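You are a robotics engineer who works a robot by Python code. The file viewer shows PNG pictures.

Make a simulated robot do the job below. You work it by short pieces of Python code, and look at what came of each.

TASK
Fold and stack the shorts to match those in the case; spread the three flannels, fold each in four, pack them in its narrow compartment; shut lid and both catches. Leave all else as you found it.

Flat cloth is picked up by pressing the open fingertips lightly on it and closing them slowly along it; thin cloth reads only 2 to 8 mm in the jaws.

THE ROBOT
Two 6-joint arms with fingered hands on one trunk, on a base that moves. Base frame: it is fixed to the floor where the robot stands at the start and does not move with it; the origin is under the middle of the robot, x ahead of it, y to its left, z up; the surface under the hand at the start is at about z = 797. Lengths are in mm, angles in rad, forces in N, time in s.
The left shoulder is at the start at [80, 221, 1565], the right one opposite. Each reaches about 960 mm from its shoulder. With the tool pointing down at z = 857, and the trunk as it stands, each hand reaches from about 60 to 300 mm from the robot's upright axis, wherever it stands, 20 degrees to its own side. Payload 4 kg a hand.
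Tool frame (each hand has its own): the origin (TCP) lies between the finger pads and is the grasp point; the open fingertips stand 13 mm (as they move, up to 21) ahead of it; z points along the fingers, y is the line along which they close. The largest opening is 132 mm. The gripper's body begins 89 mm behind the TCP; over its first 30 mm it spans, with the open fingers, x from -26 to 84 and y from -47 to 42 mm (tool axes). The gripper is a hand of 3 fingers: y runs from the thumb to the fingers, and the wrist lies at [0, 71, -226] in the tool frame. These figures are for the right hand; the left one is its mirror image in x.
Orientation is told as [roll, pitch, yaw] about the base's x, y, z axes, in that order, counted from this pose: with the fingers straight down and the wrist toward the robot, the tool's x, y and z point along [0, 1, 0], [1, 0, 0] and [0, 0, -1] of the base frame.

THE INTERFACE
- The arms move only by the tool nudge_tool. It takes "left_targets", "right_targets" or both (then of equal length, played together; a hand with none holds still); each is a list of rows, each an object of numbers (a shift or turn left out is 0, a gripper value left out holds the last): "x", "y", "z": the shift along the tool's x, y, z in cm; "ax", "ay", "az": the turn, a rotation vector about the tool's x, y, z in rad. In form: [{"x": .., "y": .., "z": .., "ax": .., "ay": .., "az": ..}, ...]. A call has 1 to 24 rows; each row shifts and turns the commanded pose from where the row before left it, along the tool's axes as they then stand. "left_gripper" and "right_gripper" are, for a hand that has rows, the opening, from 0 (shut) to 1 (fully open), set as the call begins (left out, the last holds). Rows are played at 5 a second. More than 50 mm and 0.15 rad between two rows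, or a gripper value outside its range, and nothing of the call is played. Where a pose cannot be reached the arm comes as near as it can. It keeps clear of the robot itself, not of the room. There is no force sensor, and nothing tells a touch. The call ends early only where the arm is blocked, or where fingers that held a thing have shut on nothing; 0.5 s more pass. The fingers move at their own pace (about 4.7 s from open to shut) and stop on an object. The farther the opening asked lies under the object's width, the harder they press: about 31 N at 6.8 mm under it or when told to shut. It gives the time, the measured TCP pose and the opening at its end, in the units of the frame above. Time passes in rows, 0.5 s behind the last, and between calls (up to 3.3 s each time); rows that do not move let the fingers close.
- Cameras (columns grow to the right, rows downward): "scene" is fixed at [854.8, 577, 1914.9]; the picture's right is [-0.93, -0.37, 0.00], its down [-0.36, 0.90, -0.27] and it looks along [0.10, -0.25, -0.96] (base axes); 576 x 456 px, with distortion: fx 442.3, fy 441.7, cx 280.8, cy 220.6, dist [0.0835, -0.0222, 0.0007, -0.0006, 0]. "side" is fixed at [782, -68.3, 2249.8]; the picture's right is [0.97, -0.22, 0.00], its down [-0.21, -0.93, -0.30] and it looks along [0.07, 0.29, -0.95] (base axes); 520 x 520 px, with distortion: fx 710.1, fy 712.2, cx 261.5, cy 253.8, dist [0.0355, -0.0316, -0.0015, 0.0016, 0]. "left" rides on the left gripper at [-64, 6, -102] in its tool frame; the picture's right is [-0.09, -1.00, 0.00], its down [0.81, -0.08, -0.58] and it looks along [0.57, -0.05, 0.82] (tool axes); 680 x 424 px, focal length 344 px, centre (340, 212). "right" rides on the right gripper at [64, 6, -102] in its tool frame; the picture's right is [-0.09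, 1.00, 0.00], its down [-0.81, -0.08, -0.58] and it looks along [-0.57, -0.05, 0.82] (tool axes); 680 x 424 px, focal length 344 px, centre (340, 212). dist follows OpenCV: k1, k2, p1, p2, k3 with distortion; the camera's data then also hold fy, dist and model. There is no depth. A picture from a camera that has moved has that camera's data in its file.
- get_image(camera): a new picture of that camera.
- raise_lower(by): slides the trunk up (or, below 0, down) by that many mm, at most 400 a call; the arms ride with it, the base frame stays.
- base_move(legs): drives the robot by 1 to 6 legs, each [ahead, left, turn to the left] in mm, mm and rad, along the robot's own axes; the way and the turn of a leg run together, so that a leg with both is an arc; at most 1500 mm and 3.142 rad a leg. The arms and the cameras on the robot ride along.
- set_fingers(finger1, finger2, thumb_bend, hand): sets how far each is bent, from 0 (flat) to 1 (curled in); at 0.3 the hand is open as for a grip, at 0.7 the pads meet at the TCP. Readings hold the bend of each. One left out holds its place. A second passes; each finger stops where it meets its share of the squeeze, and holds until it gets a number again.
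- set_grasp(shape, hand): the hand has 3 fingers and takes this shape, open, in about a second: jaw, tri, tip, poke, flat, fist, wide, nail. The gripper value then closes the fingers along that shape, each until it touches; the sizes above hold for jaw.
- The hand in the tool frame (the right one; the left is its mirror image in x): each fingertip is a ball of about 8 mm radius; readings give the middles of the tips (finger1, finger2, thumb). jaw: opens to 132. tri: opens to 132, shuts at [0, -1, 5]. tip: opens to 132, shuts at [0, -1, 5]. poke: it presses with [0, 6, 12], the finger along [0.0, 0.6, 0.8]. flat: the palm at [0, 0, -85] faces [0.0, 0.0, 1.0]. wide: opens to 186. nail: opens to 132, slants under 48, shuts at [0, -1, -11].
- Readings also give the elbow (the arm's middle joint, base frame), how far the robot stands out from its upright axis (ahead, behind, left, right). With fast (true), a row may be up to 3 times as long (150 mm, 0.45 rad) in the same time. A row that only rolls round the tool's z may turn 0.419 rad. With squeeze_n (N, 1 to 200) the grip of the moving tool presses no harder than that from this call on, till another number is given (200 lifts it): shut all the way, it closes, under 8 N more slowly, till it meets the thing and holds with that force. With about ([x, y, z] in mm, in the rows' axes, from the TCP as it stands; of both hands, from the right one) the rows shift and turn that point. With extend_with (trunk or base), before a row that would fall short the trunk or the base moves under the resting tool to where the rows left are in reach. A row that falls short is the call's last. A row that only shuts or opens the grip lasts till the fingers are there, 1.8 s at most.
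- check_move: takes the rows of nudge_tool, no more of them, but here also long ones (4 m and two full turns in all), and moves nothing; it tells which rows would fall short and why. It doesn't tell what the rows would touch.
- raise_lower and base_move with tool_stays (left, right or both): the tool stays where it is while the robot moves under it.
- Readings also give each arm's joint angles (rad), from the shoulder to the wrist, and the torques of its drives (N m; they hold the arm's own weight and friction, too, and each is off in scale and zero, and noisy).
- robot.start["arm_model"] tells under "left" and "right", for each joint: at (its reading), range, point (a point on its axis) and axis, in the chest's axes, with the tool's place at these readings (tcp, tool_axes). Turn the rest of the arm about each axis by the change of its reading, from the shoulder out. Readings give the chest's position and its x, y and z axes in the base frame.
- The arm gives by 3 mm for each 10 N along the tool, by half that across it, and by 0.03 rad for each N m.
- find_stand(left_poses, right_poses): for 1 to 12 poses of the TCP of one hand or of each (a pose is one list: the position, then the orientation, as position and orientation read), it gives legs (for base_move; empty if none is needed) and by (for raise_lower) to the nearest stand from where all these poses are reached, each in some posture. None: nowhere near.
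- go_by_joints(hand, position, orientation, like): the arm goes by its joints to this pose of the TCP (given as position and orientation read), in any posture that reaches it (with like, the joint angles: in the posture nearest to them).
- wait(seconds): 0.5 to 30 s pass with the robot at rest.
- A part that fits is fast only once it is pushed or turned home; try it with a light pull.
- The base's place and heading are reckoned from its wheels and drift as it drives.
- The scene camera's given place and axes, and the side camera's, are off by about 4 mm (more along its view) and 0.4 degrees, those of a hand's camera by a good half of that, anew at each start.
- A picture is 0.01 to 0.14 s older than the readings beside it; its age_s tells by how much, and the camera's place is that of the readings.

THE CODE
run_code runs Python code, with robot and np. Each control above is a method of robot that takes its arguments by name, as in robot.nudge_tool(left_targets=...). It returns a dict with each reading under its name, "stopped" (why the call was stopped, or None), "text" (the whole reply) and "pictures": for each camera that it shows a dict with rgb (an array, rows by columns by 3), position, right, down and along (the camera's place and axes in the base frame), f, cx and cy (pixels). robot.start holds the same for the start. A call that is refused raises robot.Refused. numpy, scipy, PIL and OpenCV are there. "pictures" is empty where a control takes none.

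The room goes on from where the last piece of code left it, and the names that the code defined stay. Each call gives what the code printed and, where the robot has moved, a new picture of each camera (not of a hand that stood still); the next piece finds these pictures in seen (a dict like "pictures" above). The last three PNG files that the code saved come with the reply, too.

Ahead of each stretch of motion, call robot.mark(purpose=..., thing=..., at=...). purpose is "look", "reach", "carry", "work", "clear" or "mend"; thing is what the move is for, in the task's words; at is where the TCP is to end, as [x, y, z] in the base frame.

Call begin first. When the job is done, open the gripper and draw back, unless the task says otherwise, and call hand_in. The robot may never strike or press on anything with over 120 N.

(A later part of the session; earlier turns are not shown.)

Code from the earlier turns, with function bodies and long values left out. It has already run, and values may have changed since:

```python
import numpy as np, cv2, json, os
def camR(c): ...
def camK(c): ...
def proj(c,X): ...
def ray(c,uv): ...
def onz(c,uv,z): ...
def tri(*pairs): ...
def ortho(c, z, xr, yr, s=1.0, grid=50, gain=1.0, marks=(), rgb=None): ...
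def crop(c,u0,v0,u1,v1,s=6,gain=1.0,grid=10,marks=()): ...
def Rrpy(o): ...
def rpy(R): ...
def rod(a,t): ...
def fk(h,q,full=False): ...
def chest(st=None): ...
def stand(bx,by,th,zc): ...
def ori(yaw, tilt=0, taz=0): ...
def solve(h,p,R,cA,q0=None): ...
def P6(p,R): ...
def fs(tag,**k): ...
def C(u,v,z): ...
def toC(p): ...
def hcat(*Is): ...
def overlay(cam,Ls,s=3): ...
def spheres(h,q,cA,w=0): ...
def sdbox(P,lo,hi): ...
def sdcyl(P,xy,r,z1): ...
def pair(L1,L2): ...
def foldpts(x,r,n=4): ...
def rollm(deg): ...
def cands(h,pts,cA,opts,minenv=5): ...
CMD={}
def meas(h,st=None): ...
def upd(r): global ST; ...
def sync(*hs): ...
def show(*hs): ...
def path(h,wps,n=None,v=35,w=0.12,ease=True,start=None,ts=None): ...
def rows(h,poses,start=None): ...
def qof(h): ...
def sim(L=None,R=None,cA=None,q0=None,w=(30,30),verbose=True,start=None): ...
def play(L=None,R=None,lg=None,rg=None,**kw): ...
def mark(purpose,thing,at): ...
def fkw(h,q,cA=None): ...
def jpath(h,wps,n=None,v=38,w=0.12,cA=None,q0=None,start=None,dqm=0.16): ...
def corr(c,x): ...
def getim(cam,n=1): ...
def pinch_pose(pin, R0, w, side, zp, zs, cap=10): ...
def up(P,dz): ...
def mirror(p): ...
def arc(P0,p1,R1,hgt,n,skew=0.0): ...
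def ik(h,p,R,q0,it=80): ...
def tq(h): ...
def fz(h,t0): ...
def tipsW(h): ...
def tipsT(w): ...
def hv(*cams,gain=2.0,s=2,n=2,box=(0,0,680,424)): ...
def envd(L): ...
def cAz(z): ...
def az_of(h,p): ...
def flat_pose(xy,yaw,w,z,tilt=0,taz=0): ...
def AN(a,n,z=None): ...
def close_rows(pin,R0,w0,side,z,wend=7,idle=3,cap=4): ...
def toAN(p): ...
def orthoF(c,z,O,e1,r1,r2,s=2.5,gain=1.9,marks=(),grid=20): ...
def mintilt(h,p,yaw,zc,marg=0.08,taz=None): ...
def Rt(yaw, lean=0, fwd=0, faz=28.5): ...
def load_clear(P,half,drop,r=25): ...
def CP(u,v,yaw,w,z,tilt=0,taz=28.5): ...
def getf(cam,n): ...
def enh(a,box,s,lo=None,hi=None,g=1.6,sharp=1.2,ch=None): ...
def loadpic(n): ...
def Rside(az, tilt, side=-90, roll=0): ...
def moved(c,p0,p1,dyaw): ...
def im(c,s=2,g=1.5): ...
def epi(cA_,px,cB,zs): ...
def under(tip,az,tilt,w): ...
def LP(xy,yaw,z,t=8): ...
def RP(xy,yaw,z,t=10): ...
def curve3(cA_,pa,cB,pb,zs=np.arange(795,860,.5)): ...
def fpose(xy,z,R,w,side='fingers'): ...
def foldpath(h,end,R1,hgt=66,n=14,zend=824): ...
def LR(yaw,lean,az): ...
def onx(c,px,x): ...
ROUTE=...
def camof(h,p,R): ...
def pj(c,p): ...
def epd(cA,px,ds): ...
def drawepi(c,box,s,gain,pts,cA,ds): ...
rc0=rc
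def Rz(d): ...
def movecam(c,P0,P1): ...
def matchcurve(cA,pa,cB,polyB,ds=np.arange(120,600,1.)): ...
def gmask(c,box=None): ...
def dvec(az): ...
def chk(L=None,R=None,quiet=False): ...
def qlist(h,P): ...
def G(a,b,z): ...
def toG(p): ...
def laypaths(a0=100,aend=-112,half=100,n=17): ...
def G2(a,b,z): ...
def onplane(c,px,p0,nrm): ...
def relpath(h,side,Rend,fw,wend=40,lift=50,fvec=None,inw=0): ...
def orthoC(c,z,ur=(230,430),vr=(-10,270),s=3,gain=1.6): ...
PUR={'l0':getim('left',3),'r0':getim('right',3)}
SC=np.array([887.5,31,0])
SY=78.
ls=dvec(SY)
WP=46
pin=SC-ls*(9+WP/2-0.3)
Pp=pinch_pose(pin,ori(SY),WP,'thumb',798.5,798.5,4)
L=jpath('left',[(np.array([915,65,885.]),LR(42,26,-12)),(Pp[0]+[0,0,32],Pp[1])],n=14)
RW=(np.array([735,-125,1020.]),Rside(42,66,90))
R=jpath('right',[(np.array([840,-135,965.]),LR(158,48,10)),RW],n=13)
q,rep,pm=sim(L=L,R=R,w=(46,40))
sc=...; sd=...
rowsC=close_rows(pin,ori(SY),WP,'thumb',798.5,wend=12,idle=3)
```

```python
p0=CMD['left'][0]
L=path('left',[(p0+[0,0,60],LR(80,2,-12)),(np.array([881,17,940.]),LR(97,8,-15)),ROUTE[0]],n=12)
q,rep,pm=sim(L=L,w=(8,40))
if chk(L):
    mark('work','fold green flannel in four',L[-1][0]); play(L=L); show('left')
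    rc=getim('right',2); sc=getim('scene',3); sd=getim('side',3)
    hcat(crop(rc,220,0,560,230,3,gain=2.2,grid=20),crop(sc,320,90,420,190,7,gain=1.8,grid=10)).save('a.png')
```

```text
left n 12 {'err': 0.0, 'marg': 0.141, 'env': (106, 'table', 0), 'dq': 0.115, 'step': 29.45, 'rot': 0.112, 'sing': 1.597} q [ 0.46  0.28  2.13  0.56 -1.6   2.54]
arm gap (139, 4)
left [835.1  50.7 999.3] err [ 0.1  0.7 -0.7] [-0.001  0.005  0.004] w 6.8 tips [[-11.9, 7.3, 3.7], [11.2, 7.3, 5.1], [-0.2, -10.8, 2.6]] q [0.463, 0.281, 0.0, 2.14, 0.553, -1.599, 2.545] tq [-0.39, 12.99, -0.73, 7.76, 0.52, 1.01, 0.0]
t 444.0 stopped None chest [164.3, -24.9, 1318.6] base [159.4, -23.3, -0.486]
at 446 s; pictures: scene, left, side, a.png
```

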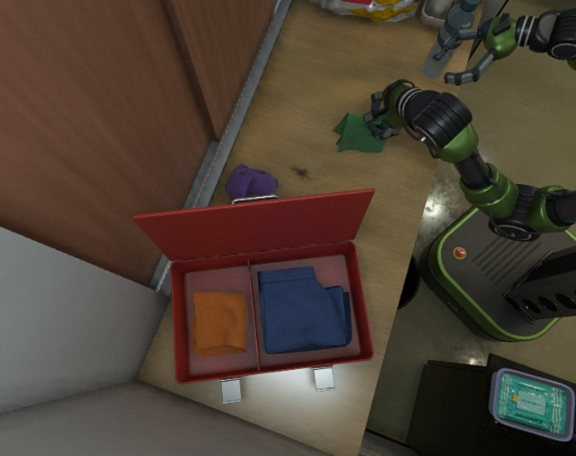

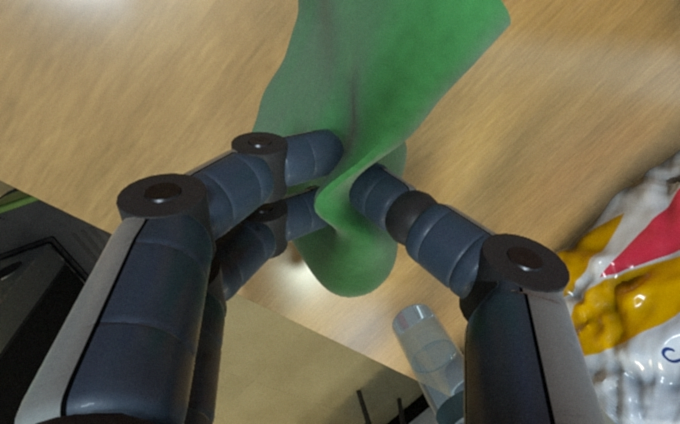

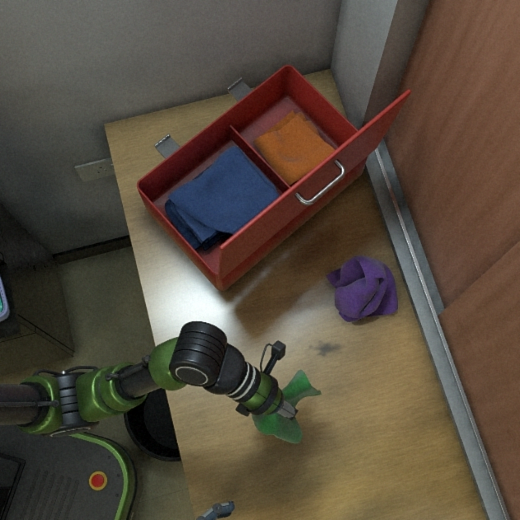

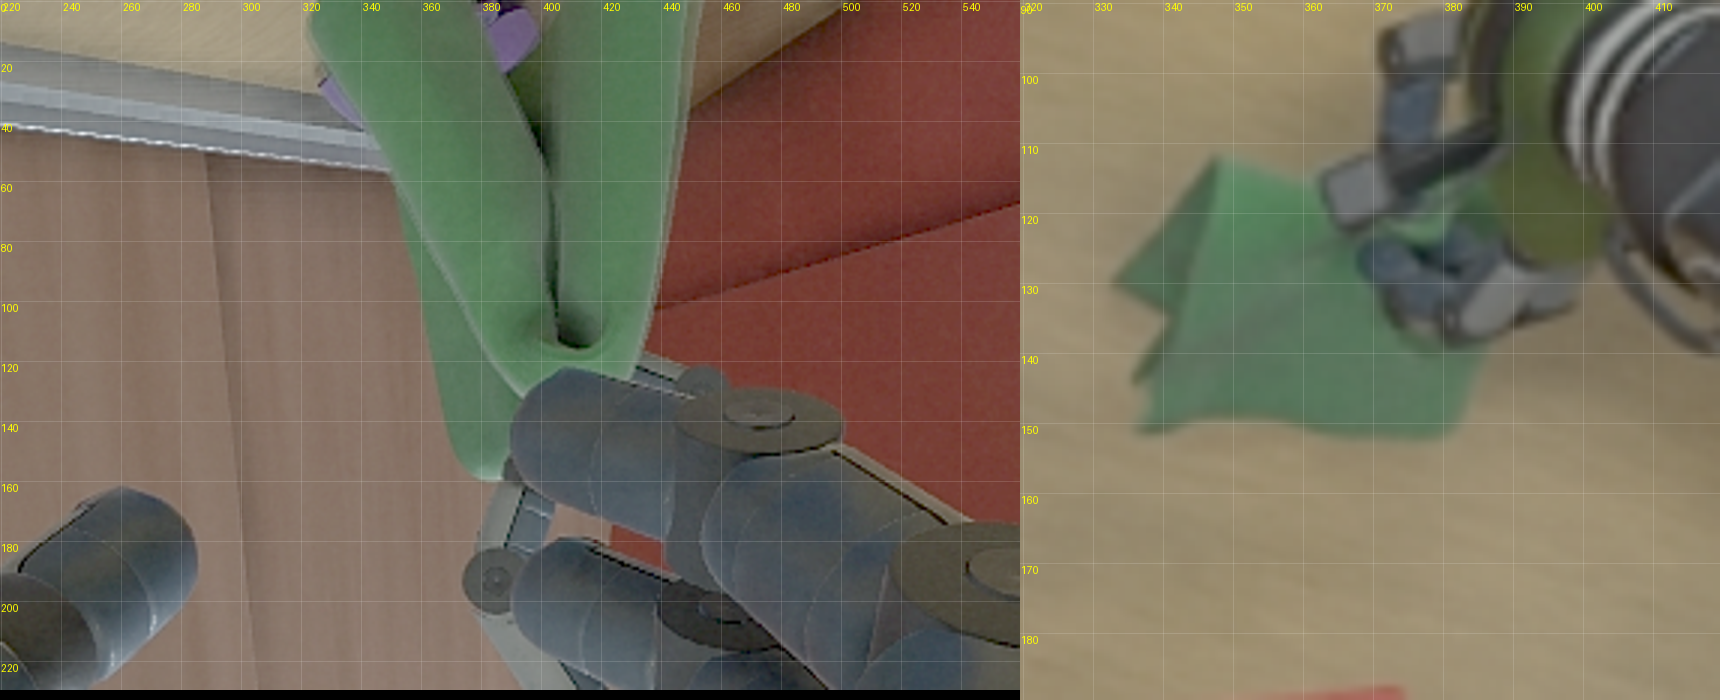

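```python
lc=getim('left',2)
hcat(crop(sd,240,350,340,460,7,gain=1.6,grid=10),crop(lc,220,0,540,310,2,gain=1.6,grid=20)).save('a.png')
try:
    print('ridge end',tri((sc,(347.5,112)),(sd,(321,394))))
    print('low',tri((sc,(336,151)),(sd,(300,369))))
except Exception as e: print(e)
RT=[(np.array(p,float),Rm) for p,Rm in ROUTE]
RT2=[(p-[0,0,15 if 2<=i<=6 else 0],Rm) for i,(p,Rm) in enumerate(RT)]
RT2[-1]=(C(338,135,985),LR(203,29,28.5))
L=path('left',RT2[1:],n=24)
q,rep,pm=sim(L=L,w=(8,40)); print(load_clear(L,70,125,r=35), chk(L))
```

```text
ridge end (array([910.4,  45.1, 989.7]), [6.9, 6.9])
low (array([899.4, 106.4, 902.4]), [0.3, 0.3])
left n 24 {'err': 0.0, 'marg': 0.033, 'env': (52, 'lid', 8), 'dq': 0.169, 'step': 37.295, 'rot': 0.113, 'sing': 0.637} q [ 1.12  0.87  0.94  0.31 -0.64  2.76]
arm gap (154, 0)
(22, 'wall_near', 11) True
at 446 s; pictures: scene, side, a.png
```

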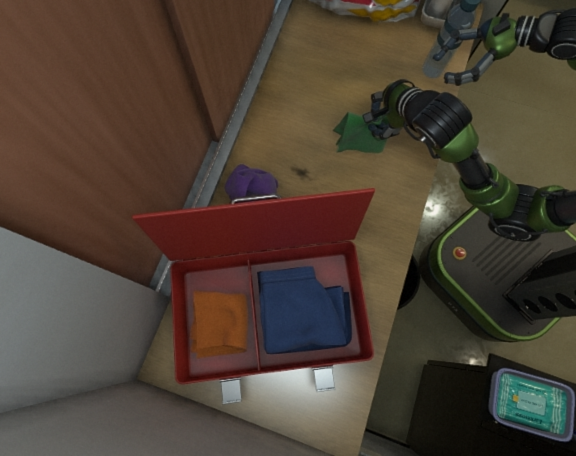

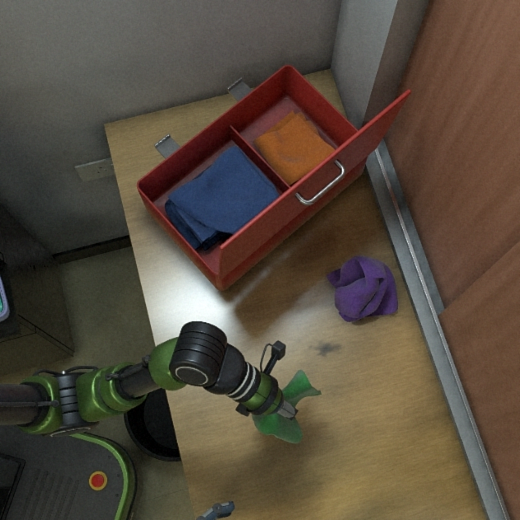

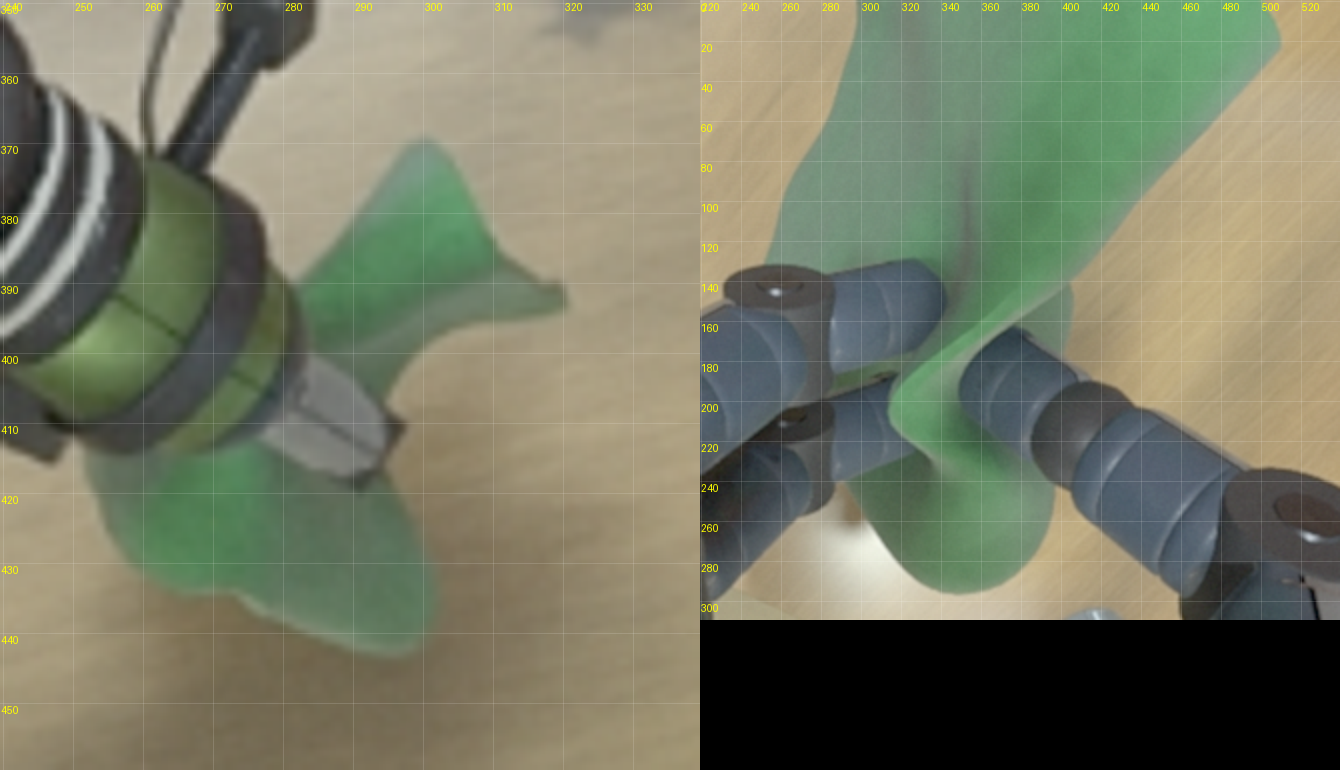

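```python
RT2[-1]=(C(340,132,985),LR(203,29,28.5))
L=path('left',RT2[1:],n=24)
if chk(L):
    mark('carry','green flannel',C(303,130,878)); play(L=L); show('left')
    sc=getim('scene',3); sd=getim('side',3); lc=getim('left',2)
    hcat(crop(sc,160,250,290,390,6,gain=1.8,grid=10),crop(lc,0,0,680,424,1,gain=2,grid=0)).save('a.png')
```

```text
left [1019.4  592.1  983.7] err [-1.2  1.3 -1.3] [-0.003  0.004  0.001] w 6.8 tips [[-11.9, 7.3, 3.7], [12.1, 6.6, 4.2], [0.4, -9.9, 1.3]] q [1.114, 0.869, 0.0, 0.942, 0.305, -0.639, 2.773] tq [-0.04, 23.67, -0.87, 9.97, 0.55, 1.22, -0.03]
t 451.0 stopped None chest [164.8, -23.3, 1318.6] base [159.3, -23.3, -0.486]
at 452 s; pictures: scene, left, side, a.png
```

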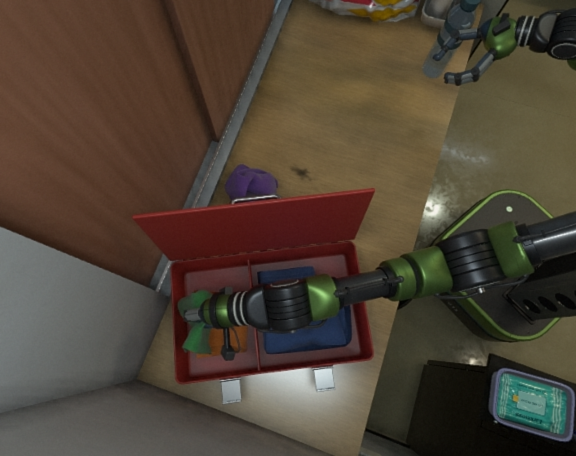

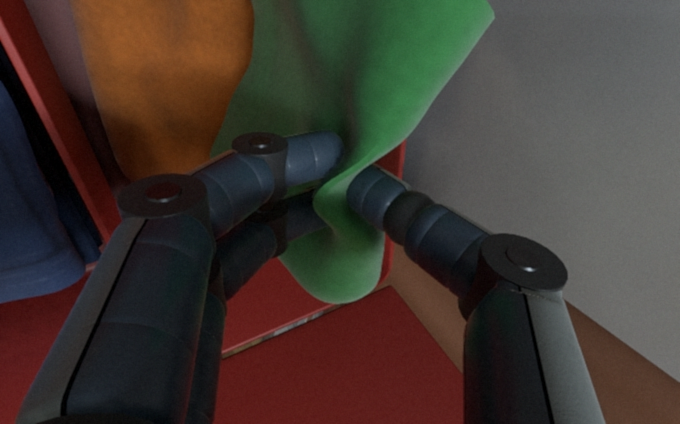

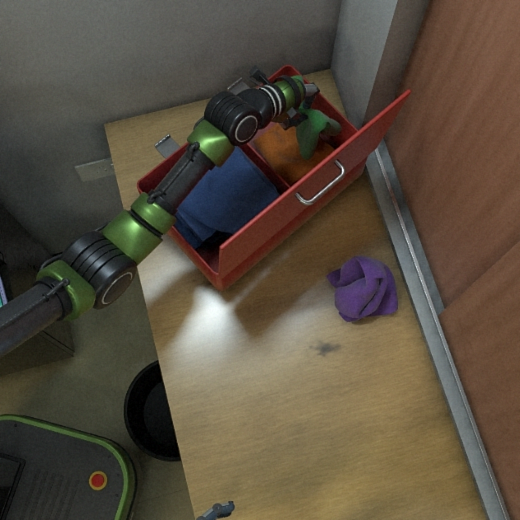

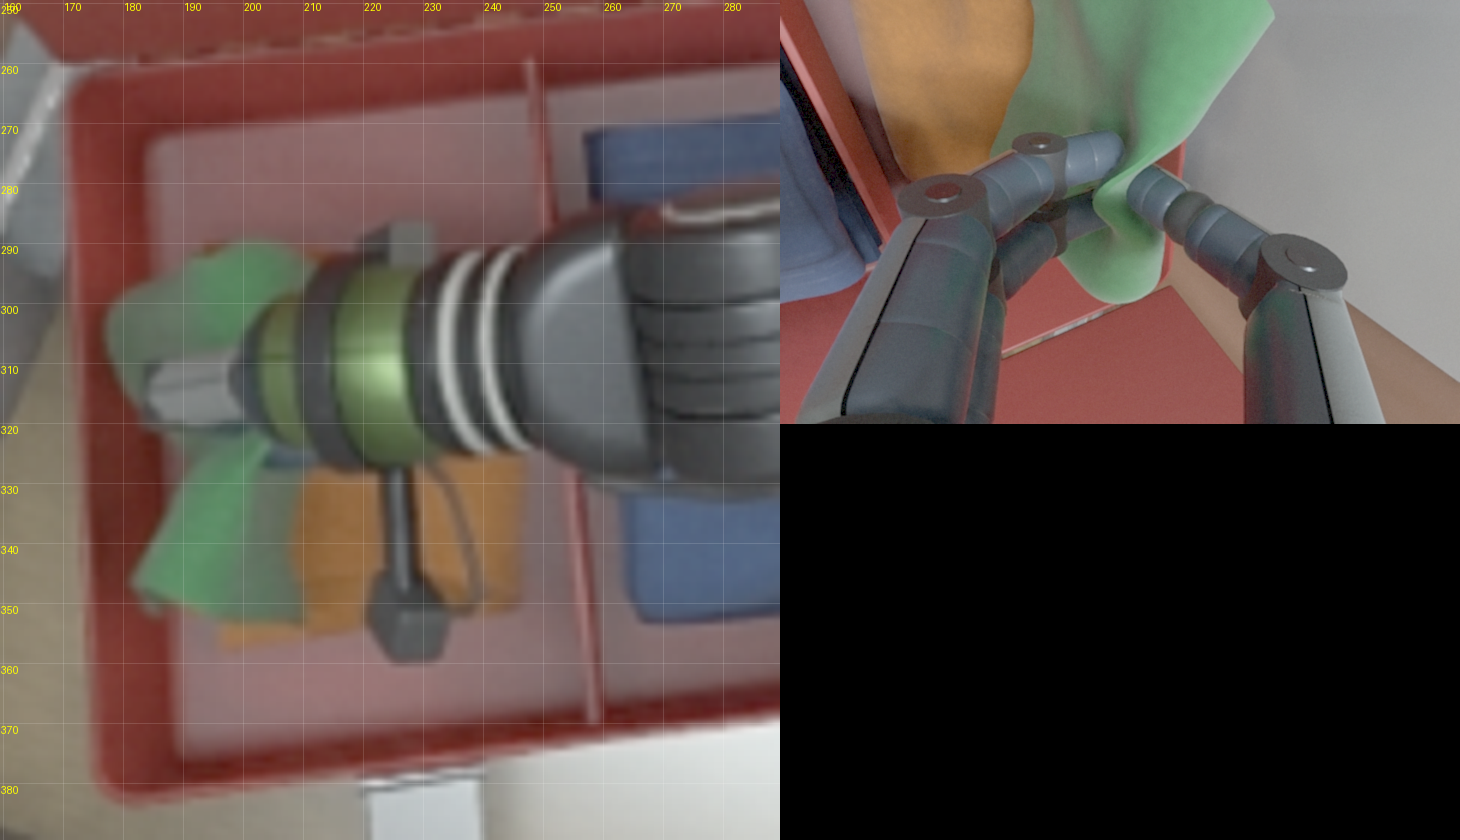

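```python
Y=204
W=[(C(366,131,972),LR(Y,33,28.5)),(C(380,130,950),LR(Y,37,28.5)),(C(369,130,924),LR(Y,36,28.5)),(C(341,130,898),LR(Y,33,28.5)),(C(312,130,882),LR(Y,30,28.5)),(C(301,130,878),LR(Y,28,28.5))]
L=path('left',W,n=13)
q,rep,pm=sim(L=L,w=(8,40))
S=spheres('left',q['left'],chest(),8); Sc=np.array([toC(s[:3]) for s in S]); k=np.argsort(Sc[:,2]-S[:,3])[:10]; print(np.c_[Sc[k],S[k,3]].round())
if chk(L) and rep['left']['env'][0]>0:
    play(L=L); show('left')
    sc=getim('scene',3); sd=getim('side',3); lc=getim('left',2)
    hcat(crop(sc,160,250,290,390,6,gain=1.8,grid=10),crop(sd,240,80,360,200,7,gain=1.8,grid=10)).save('a.png'); crop(lc,0,0,680,424,2,gain=2,grid=0).save('b.png')
```

```text
left n 13 {'err': 0.0, 'marg': 0.241, 'env': (14, 'div', 12), 'dq': 0.164, 'step': 15.884, 'rot': 0.04, 'sing': 0.247} q [ 1.11  0.71  0.94  0.36 -0.49  2.71]
arm gap (326, 12)
[[292. 119. 868.   9.]
 [294. 143. 868.   9.]
 [280. 119. 875.   9.]
 [282. 143. 876.   9.]
 [315. 129. 880.   9.]
 [268. 120. 883.   9.]
 [270. 144. 884.   9.]
 [256. 121. 891.   9.]
 [258. 144. 892.   9.]
 [315. 128. 894.   9.]]
left [986.  572.1 876.6] err [-1.3  1.6 -1.4] [-0.001  0.004  0.   ] w 6.8 tips [[-11.9, 7.3, 3.7], [12.1, 6.6, 4.2], [0.4, -9.9, 1.3]] q [1.117, 0.707, 0.0, 0.939, 0.375, -0.494, 2.698] tq [-0.29, 22.24, -0.76, 8.98, 0.39, 0.9, 0.04]
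t 454.7 stopped None chest [164.6, -23.4, 1318.6] base [159.4, -23.3, -0.486]
at 455 s; pictures: scene, left, side, a.png, b.png
```

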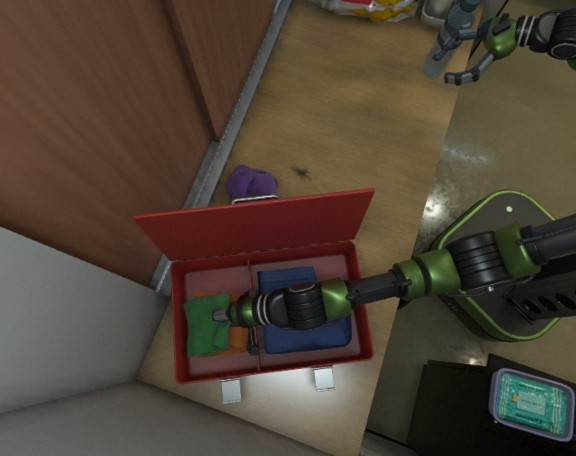

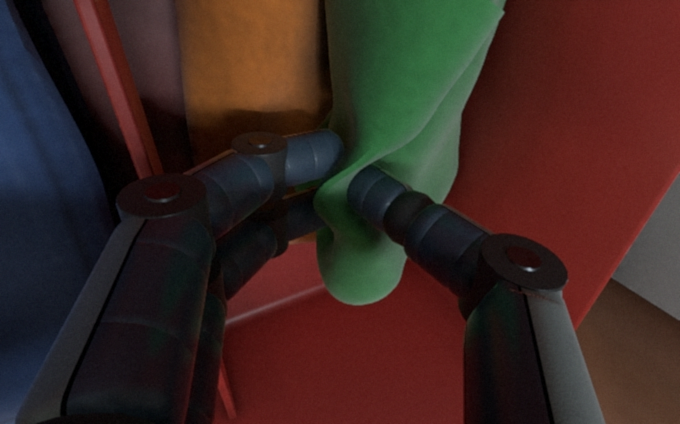

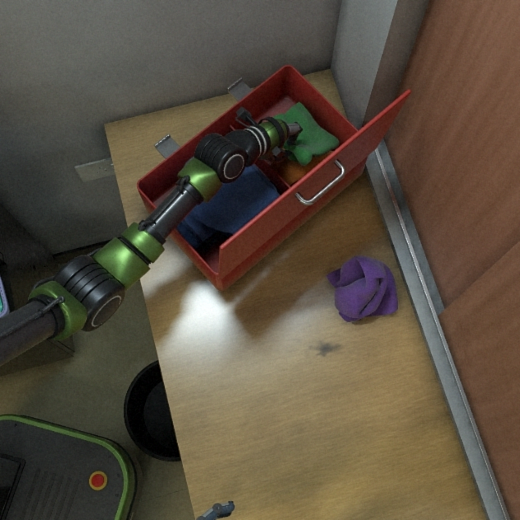

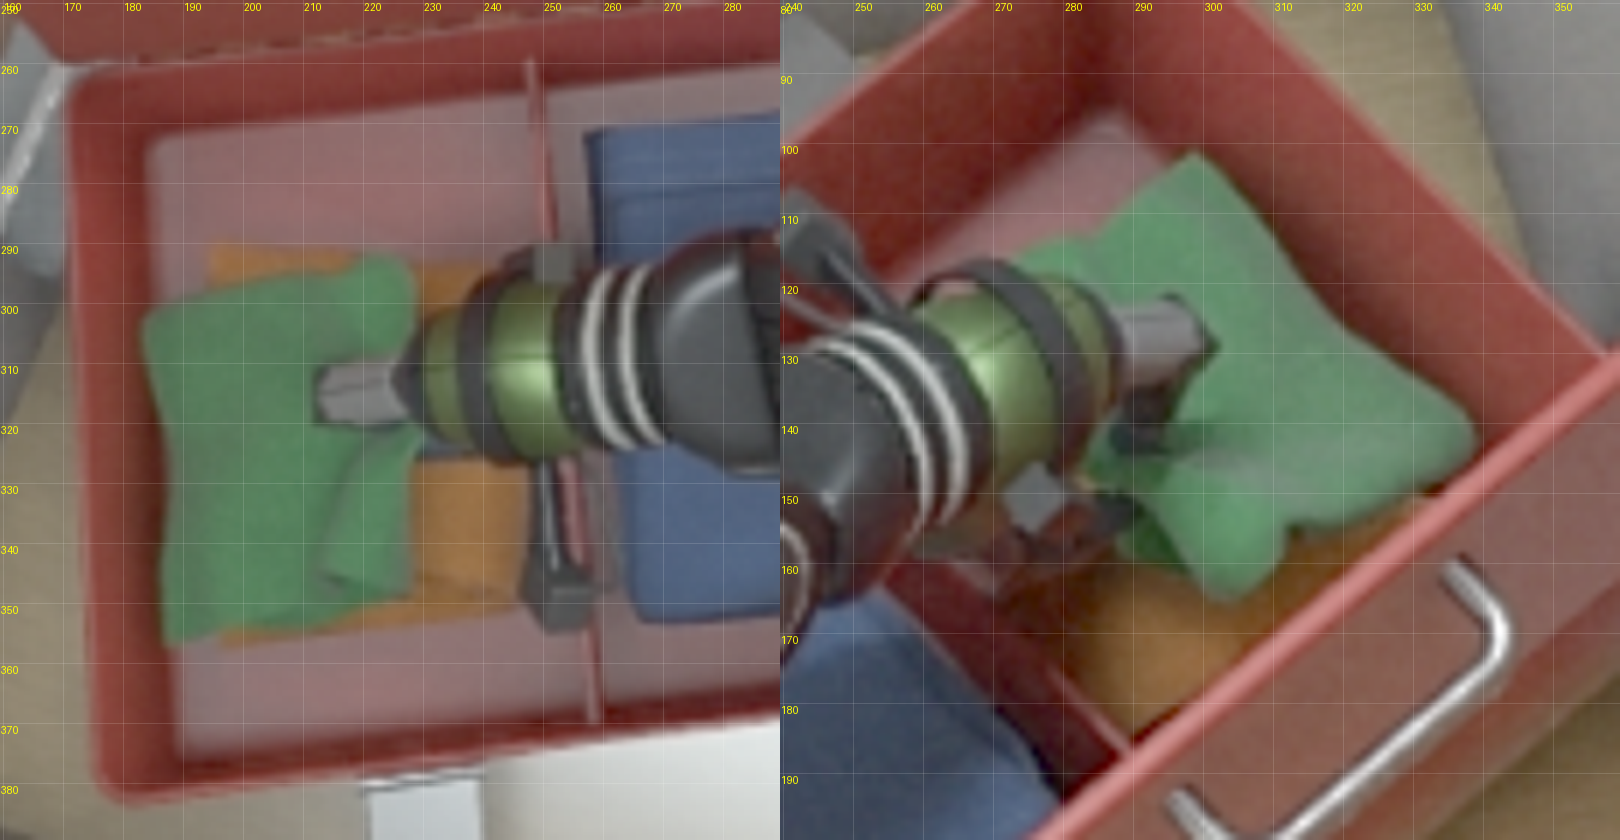

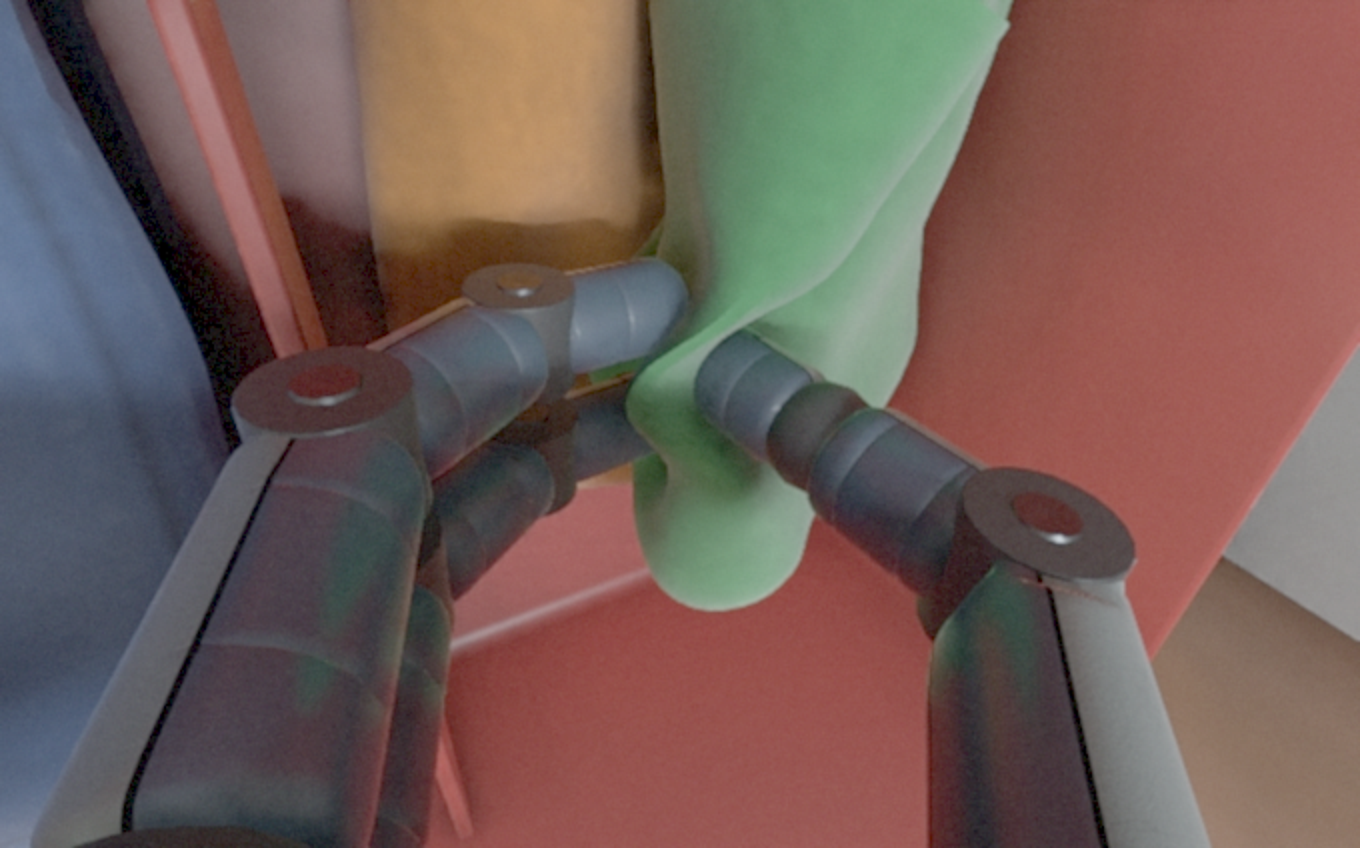

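```python
P1=(C(289,130,875),LR(202,22,28.5))
L=path('left',[P1],n=3)
# release: fingers stay, thumb goes up and out
Rm=P1[1]; T0=(P1[0]+tipsT(7)@Rm.T)[:2].mean(0); eu=C(1,0,0)-C(0,0,0); Lr=[]
for w_,du,dz in [(8,0,0),(14,-1,1),(21,-2,2),(28,-3,4),(32,-4,9),(32,-5,22),(32,-8,45),(32,-18,72),(32,-40,98),(32,-65,112)]:
    T=T0+eu*du+[0,0,dz]; Lr.append((T-(tipsT(w_)@Rm.T)[:2].mean(0),Rm))
q,rep,pm=sim(L=L,w=(8,40)); q2,rep2,pm=sim(L=Lr[3:],w=(32,40),q0=q,start={'left':Lr[2],'right':CMD['right']})
if chk(L+Lr) and rep['left']['env'][0]>3 and rep2['left']['env'][0]>3:
    play(L=L); mark('clear','green flannel',Lr[-1][0]); play(L=Lr,lg=32); show('left')
    sc=getim('scene',3); sd=getim('side',3); lc=getim('left',2)
    hcat(crop(sc,160,250,290,390,6,gain=1.8,grid=10),crop(sd,240,80,360,200,7,gain=1.8,grid=10)).save('a.png'); crop(lc,0,0,680,424,2,gain=2,grid=0).save('b.png')
```

```text
left n 3 {'err': 0.0, 'marg': 0.28, 'env': (7, 'div', 2), 'dq': 0.042, 'step': 4.123, 'rot': 0.037, 'sing': 0.536} q [ 1.12  0.74  0.93  0.33 -0.62  2.72]
arm gap (326, 0)
left n 7 {'err': 0.0, 'marg': 0.135, 'env': (8, 'div', 0), 'dq': 0.16, 'step': 34.059, 'rot': 0.0, 'sing': 0.62} q [ 1.12  0.64  1.45  0.23 -1.03  2.87]
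arm gap (322, 6)
left [929.2 539.  989.6] err [-1.2  1.  -2.1] [-0.001  0.002  0.001] w 32.0 tips [[-11.8, 24.0, 4.2], [12.7, 24.4, 5.4], [-0.3, -24.6, 3.4]] q [1.127, 0.635, 0.0, 1.452, 0.232, -1.028, 2.866] tq [0.27, 21.15, -0.9, 9.08, 0.5, 0.88, -0.09]
t 459.3 stopped None chest [164.6, -23.4, 1318.6] base [159.4, -23.3, -0.486]
at 459 s; pictures: scene, left, side, a.png, b.png
```

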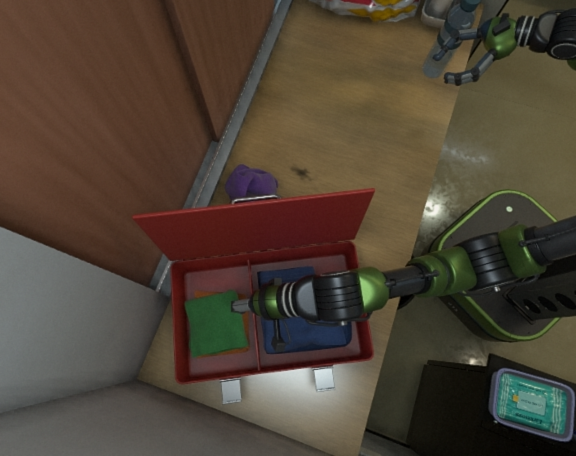

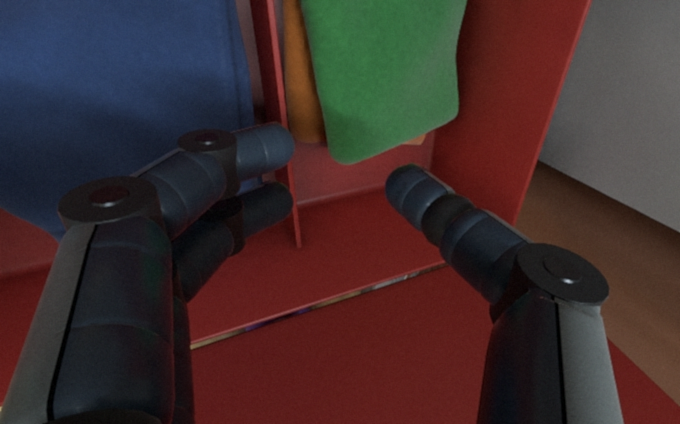

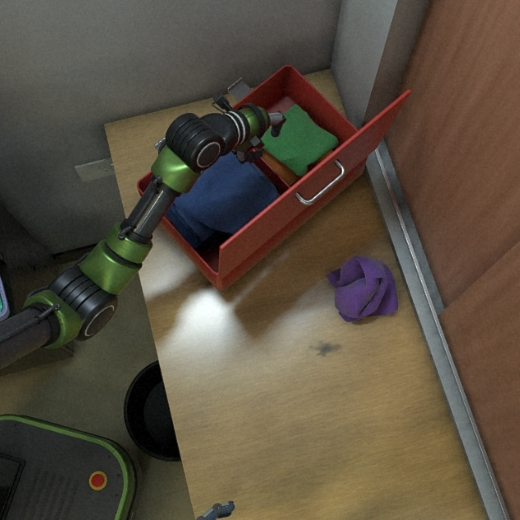

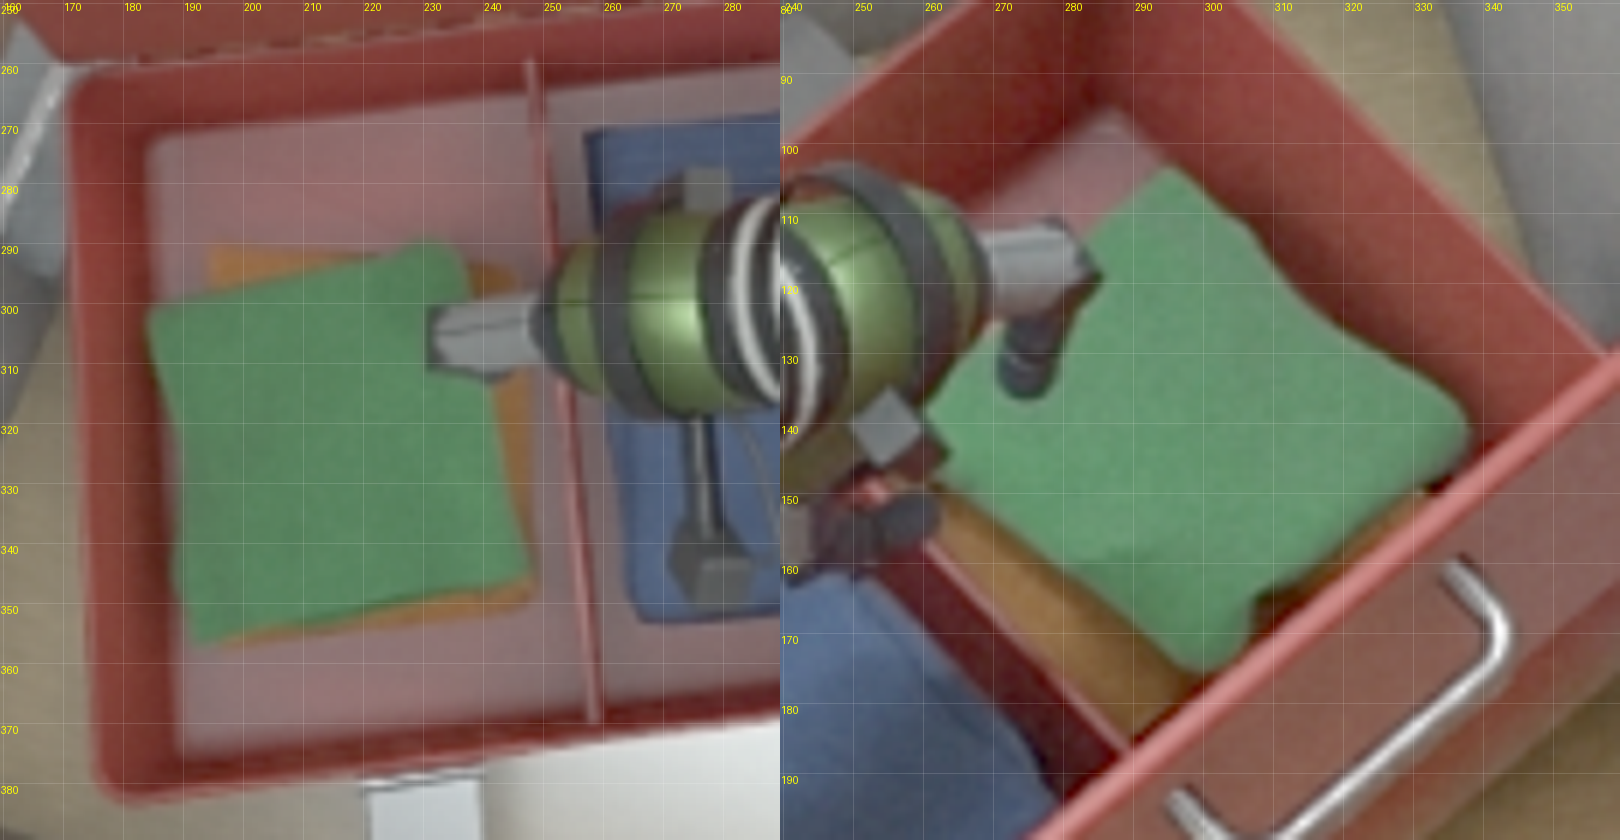

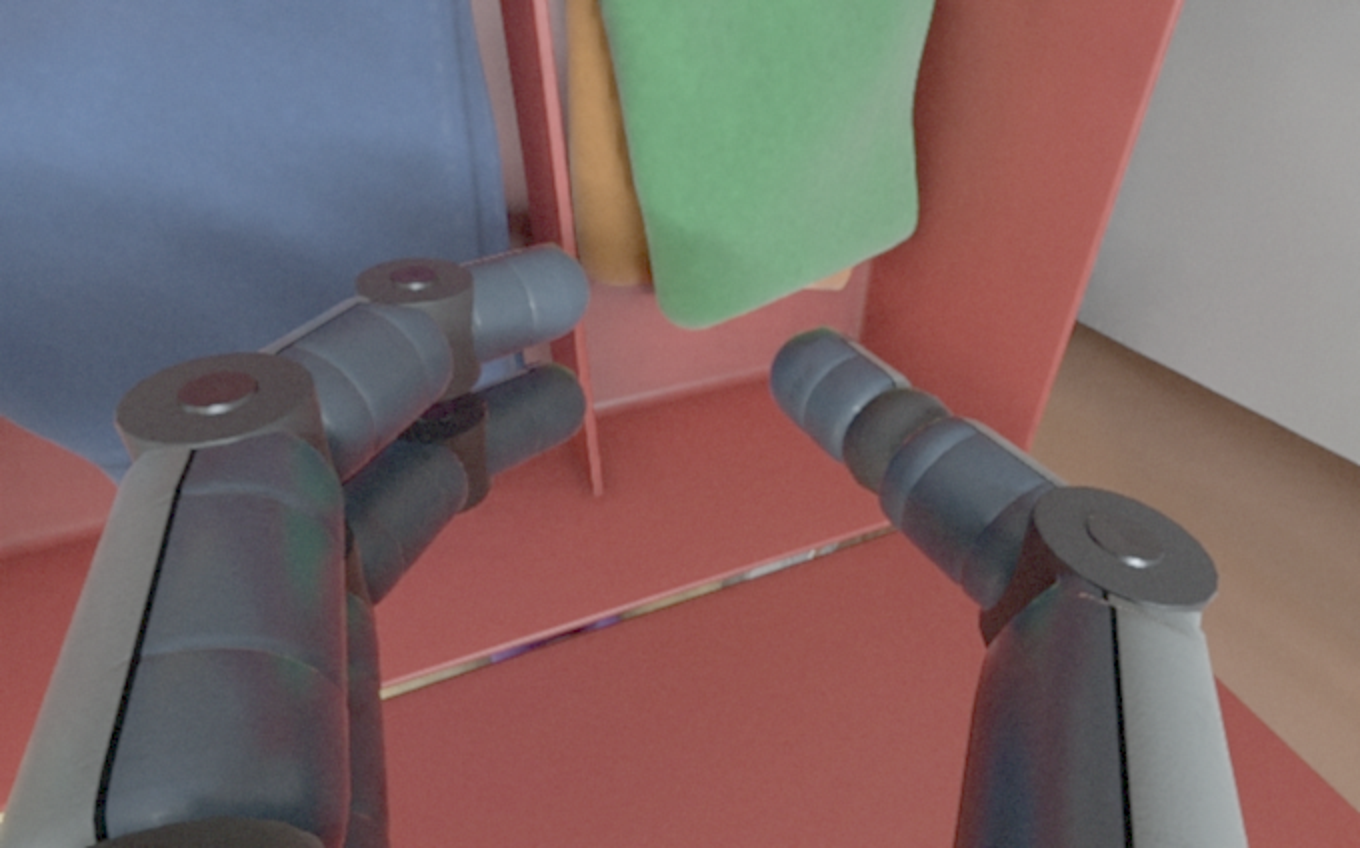

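```python
for nm,prs in [('fold/hinge',[(sc,(231,290)),(sd,(299,175)),(lc,(345,162))]),('end/hinge',[(sc,(184,301.5)),(sd,(337.5,143)),(lc,(458,115))]),('end/front',[(sc,(192,357)),(sd,(295,103.5))])]:
    P,e=tri(*prs); print(nm,np.round(toC(P)),e)
hcat(orthoC(sc,850),orthoC(sd,850),orthoC(lc,850)).save('a.png')
```

```text
fold/hinge [291.  70. 854.] [5.0, 5.9, 0.9]
end/hinge [412.  80. 830.] [1.8, 4.4, 4.4]
end/front [399. 207. 842.] [0.2, 0.2]
at 459 s; pictures: a.png
```

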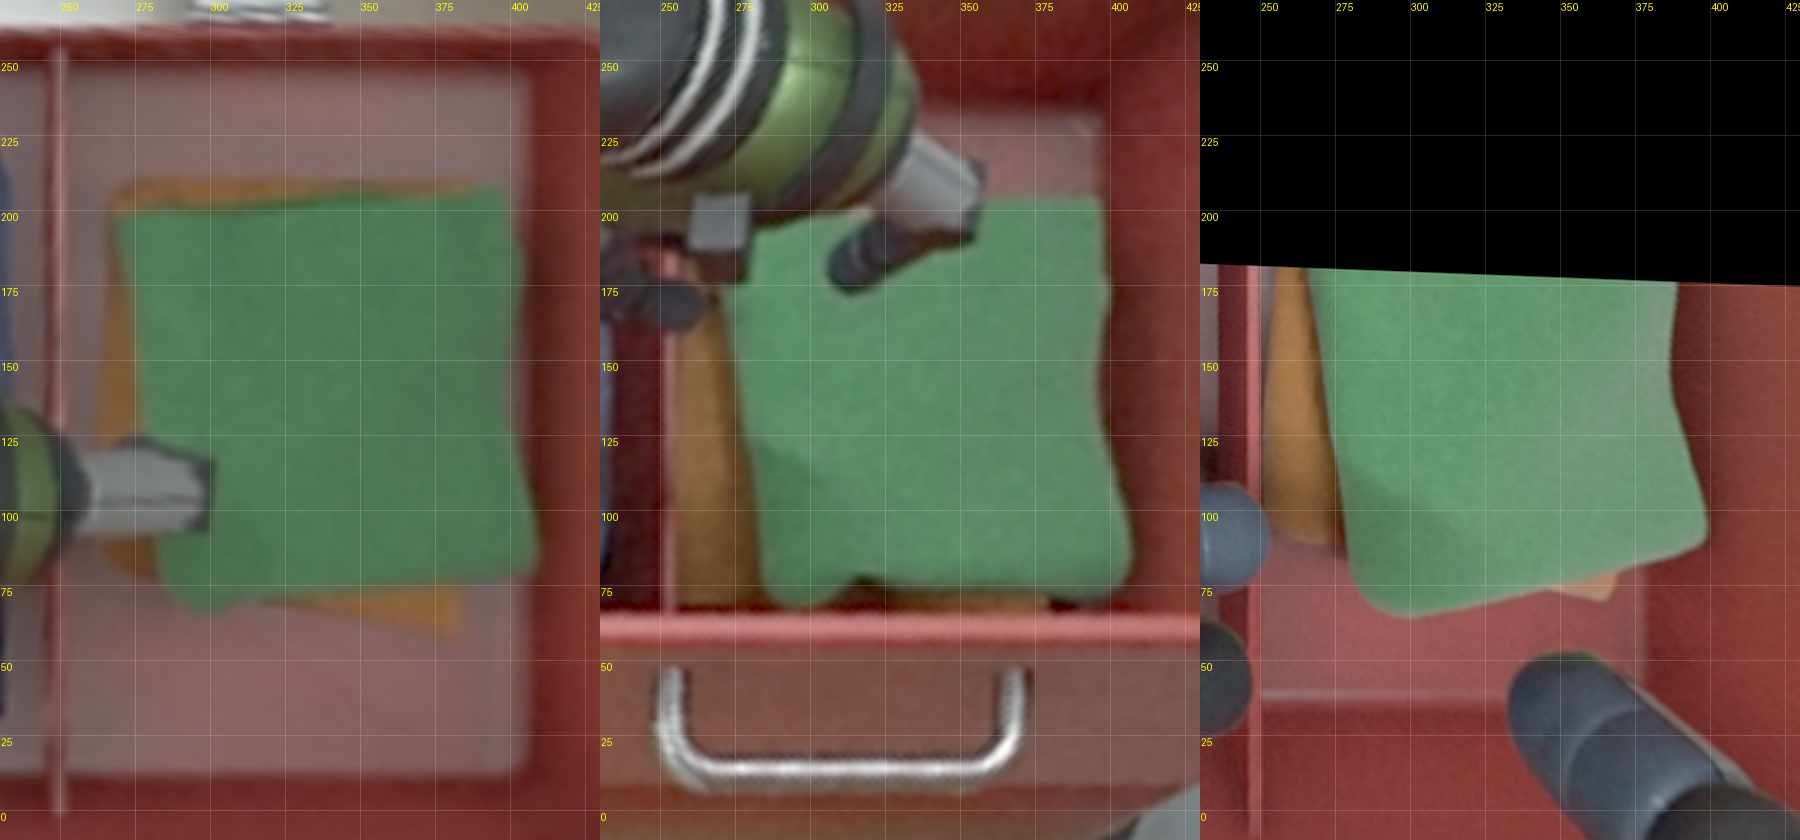

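```python
sc=getim('scene',6); sd=getim('side',6)
hcat(crop(sd,320,245,410,330,10,gain=1.9,grid=10),crop(sc,215,155,290,210,10,gain=2.2,grid=10)).save('a.png')
l0,r0=PUR['l0'],PUR['r0']
for nm,prs in [('K1',[(l0,(389,334)),(sd,(327.5,272))]),('K2',[(l0,(286,179)),(r0,(319,331)),(sd,(397,314))]),('K3',[(l0,(389,250)),(r0,(398,388))]),('K4',[(l0,(392,266)),(r0,(403,396))])]:
    P,e=tri(*prs); print(nm,P.round(),e,proj(sd,P).round())
hcat(crop(rc0,110,0,220,80,7,gain=2.4,grid=10)).save('b.png')
```

```text
K1 [1015.  308.  790.] [1.7, 1.7] [327. 272.]
K2 [1129.  186.  805.] [3.4, 1.3, 3.2] [396. 313.]
K3 [1015.  215.  798.] [2.6, 2.6] [338. 312.]
K4 [1013.  230.  796.] [2.2, 2.2] [335. 306.]
at 459 s; pictures: a.png, b.png
```

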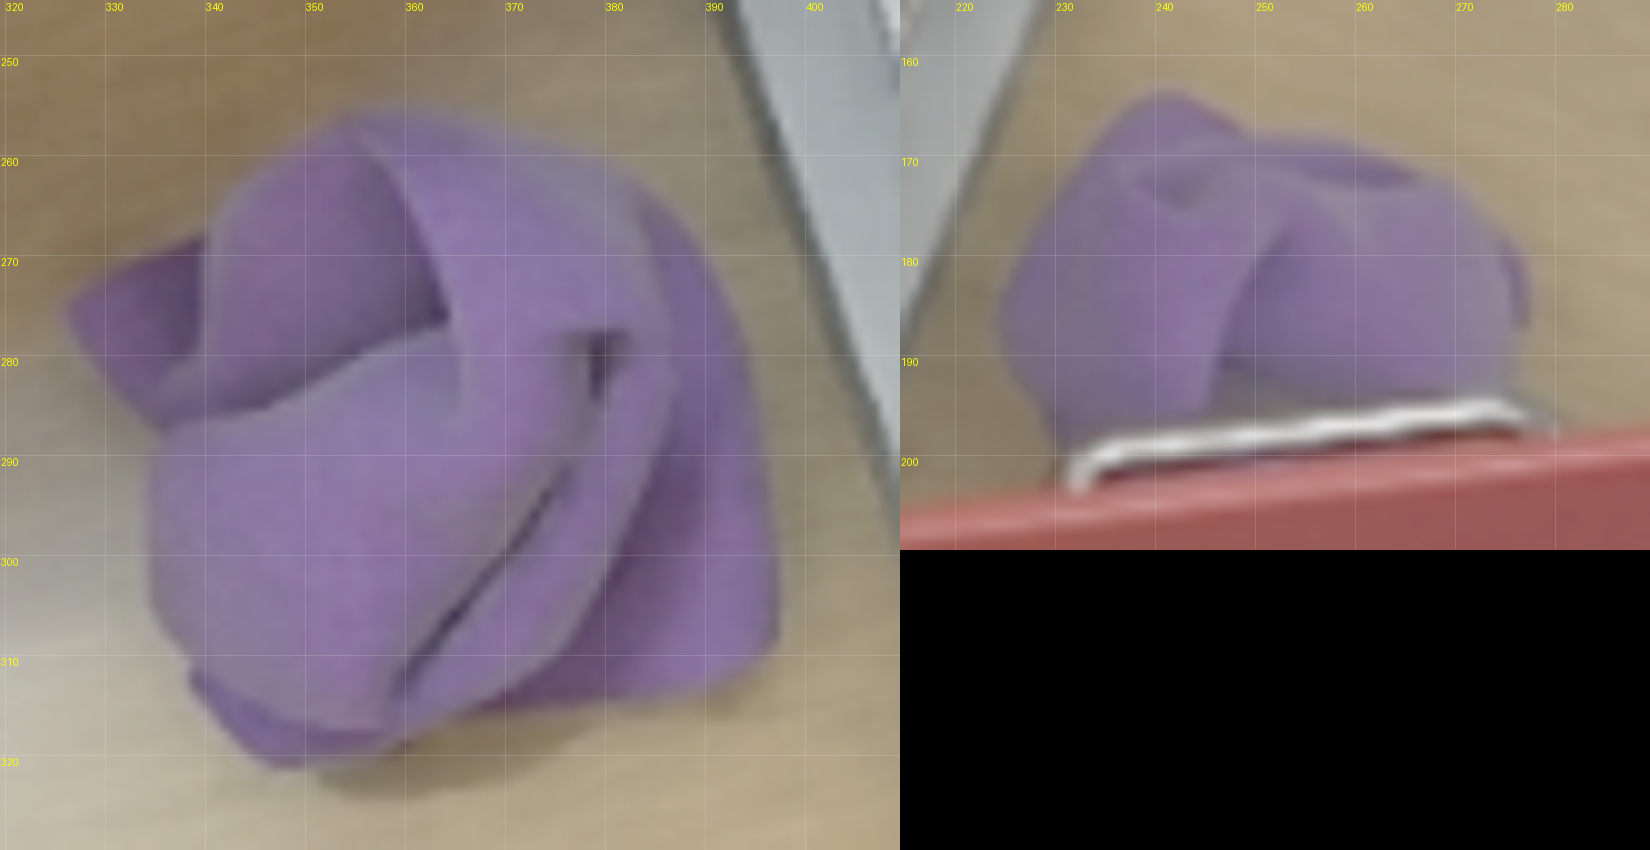

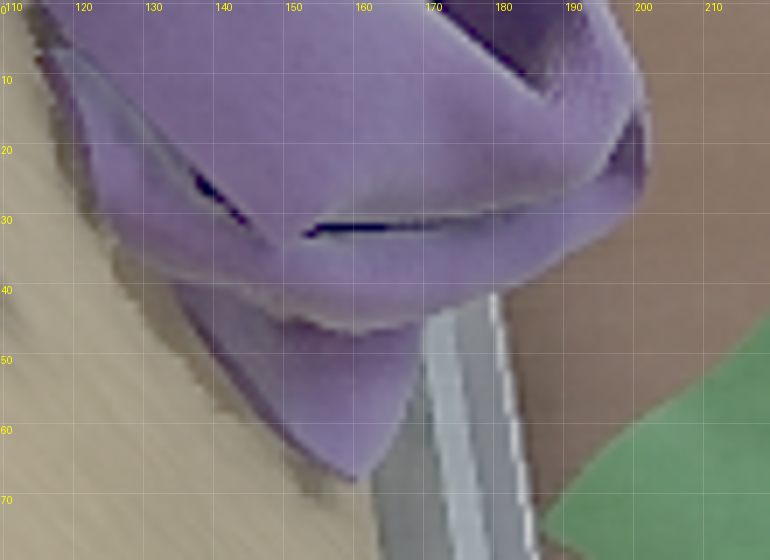

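```python
for nm,prs in [('crease',[(l0,(262,289)),(sd,(364.5,277)),(rc0,(186,13))]),('slit top',[(l0,(232,291)),(sd,(379,279)),(rc0,(200,16))]),('ridge end +y',[(l0,(265,350)),(sd,(354.5,256.5))]),('slit low',[(l0,(322,226)),(sd,(359.5,312)),(rc0,(153,33))]),('ridge2 top',[(l0,(222,278)),(rc0,(201,24))]),('lobe',[(l0,(362,307)),(sd,(335.5,287))])]:
    P,e=tri(*prs); print(nm,P.round(),e,proj(sd,P).round(),proj(sc,P).round(), 'case',np.round(toC(P)))
```

```text
crease [1078.  252.  873.] [5.3, 8.6, 5.2] [368. 280.] [248. 182.] case [ 229. -193.  873.]
slit top [1093.  247.  891.] [3.0, 3.5, 4.3] [377. 278.] [242. 175.] case [ 240. -205.  891.]
ridge end +y [1066.  300.  881.] [3.7, 3.7] [356. 257.] [244. 200.] case [ 241. -145.  881.]
slit low [1052.  199.  830.] [2.7, 1.4, 1.8] [360. 313.] [266. 173.] case [ 181. -227.  830.]
ridge2 top [1084.  227.  896.] [1.9, 1.9] [376. 288.] [249. 169.] case [ 222. -218.  896.]
lobe [1021.  265.  817.] [0.8, 0.8] [336. 287.] [268. 201.] case [ 185. -155.  817.]
at 459 s; pictures: none, as the robot has not moved
```

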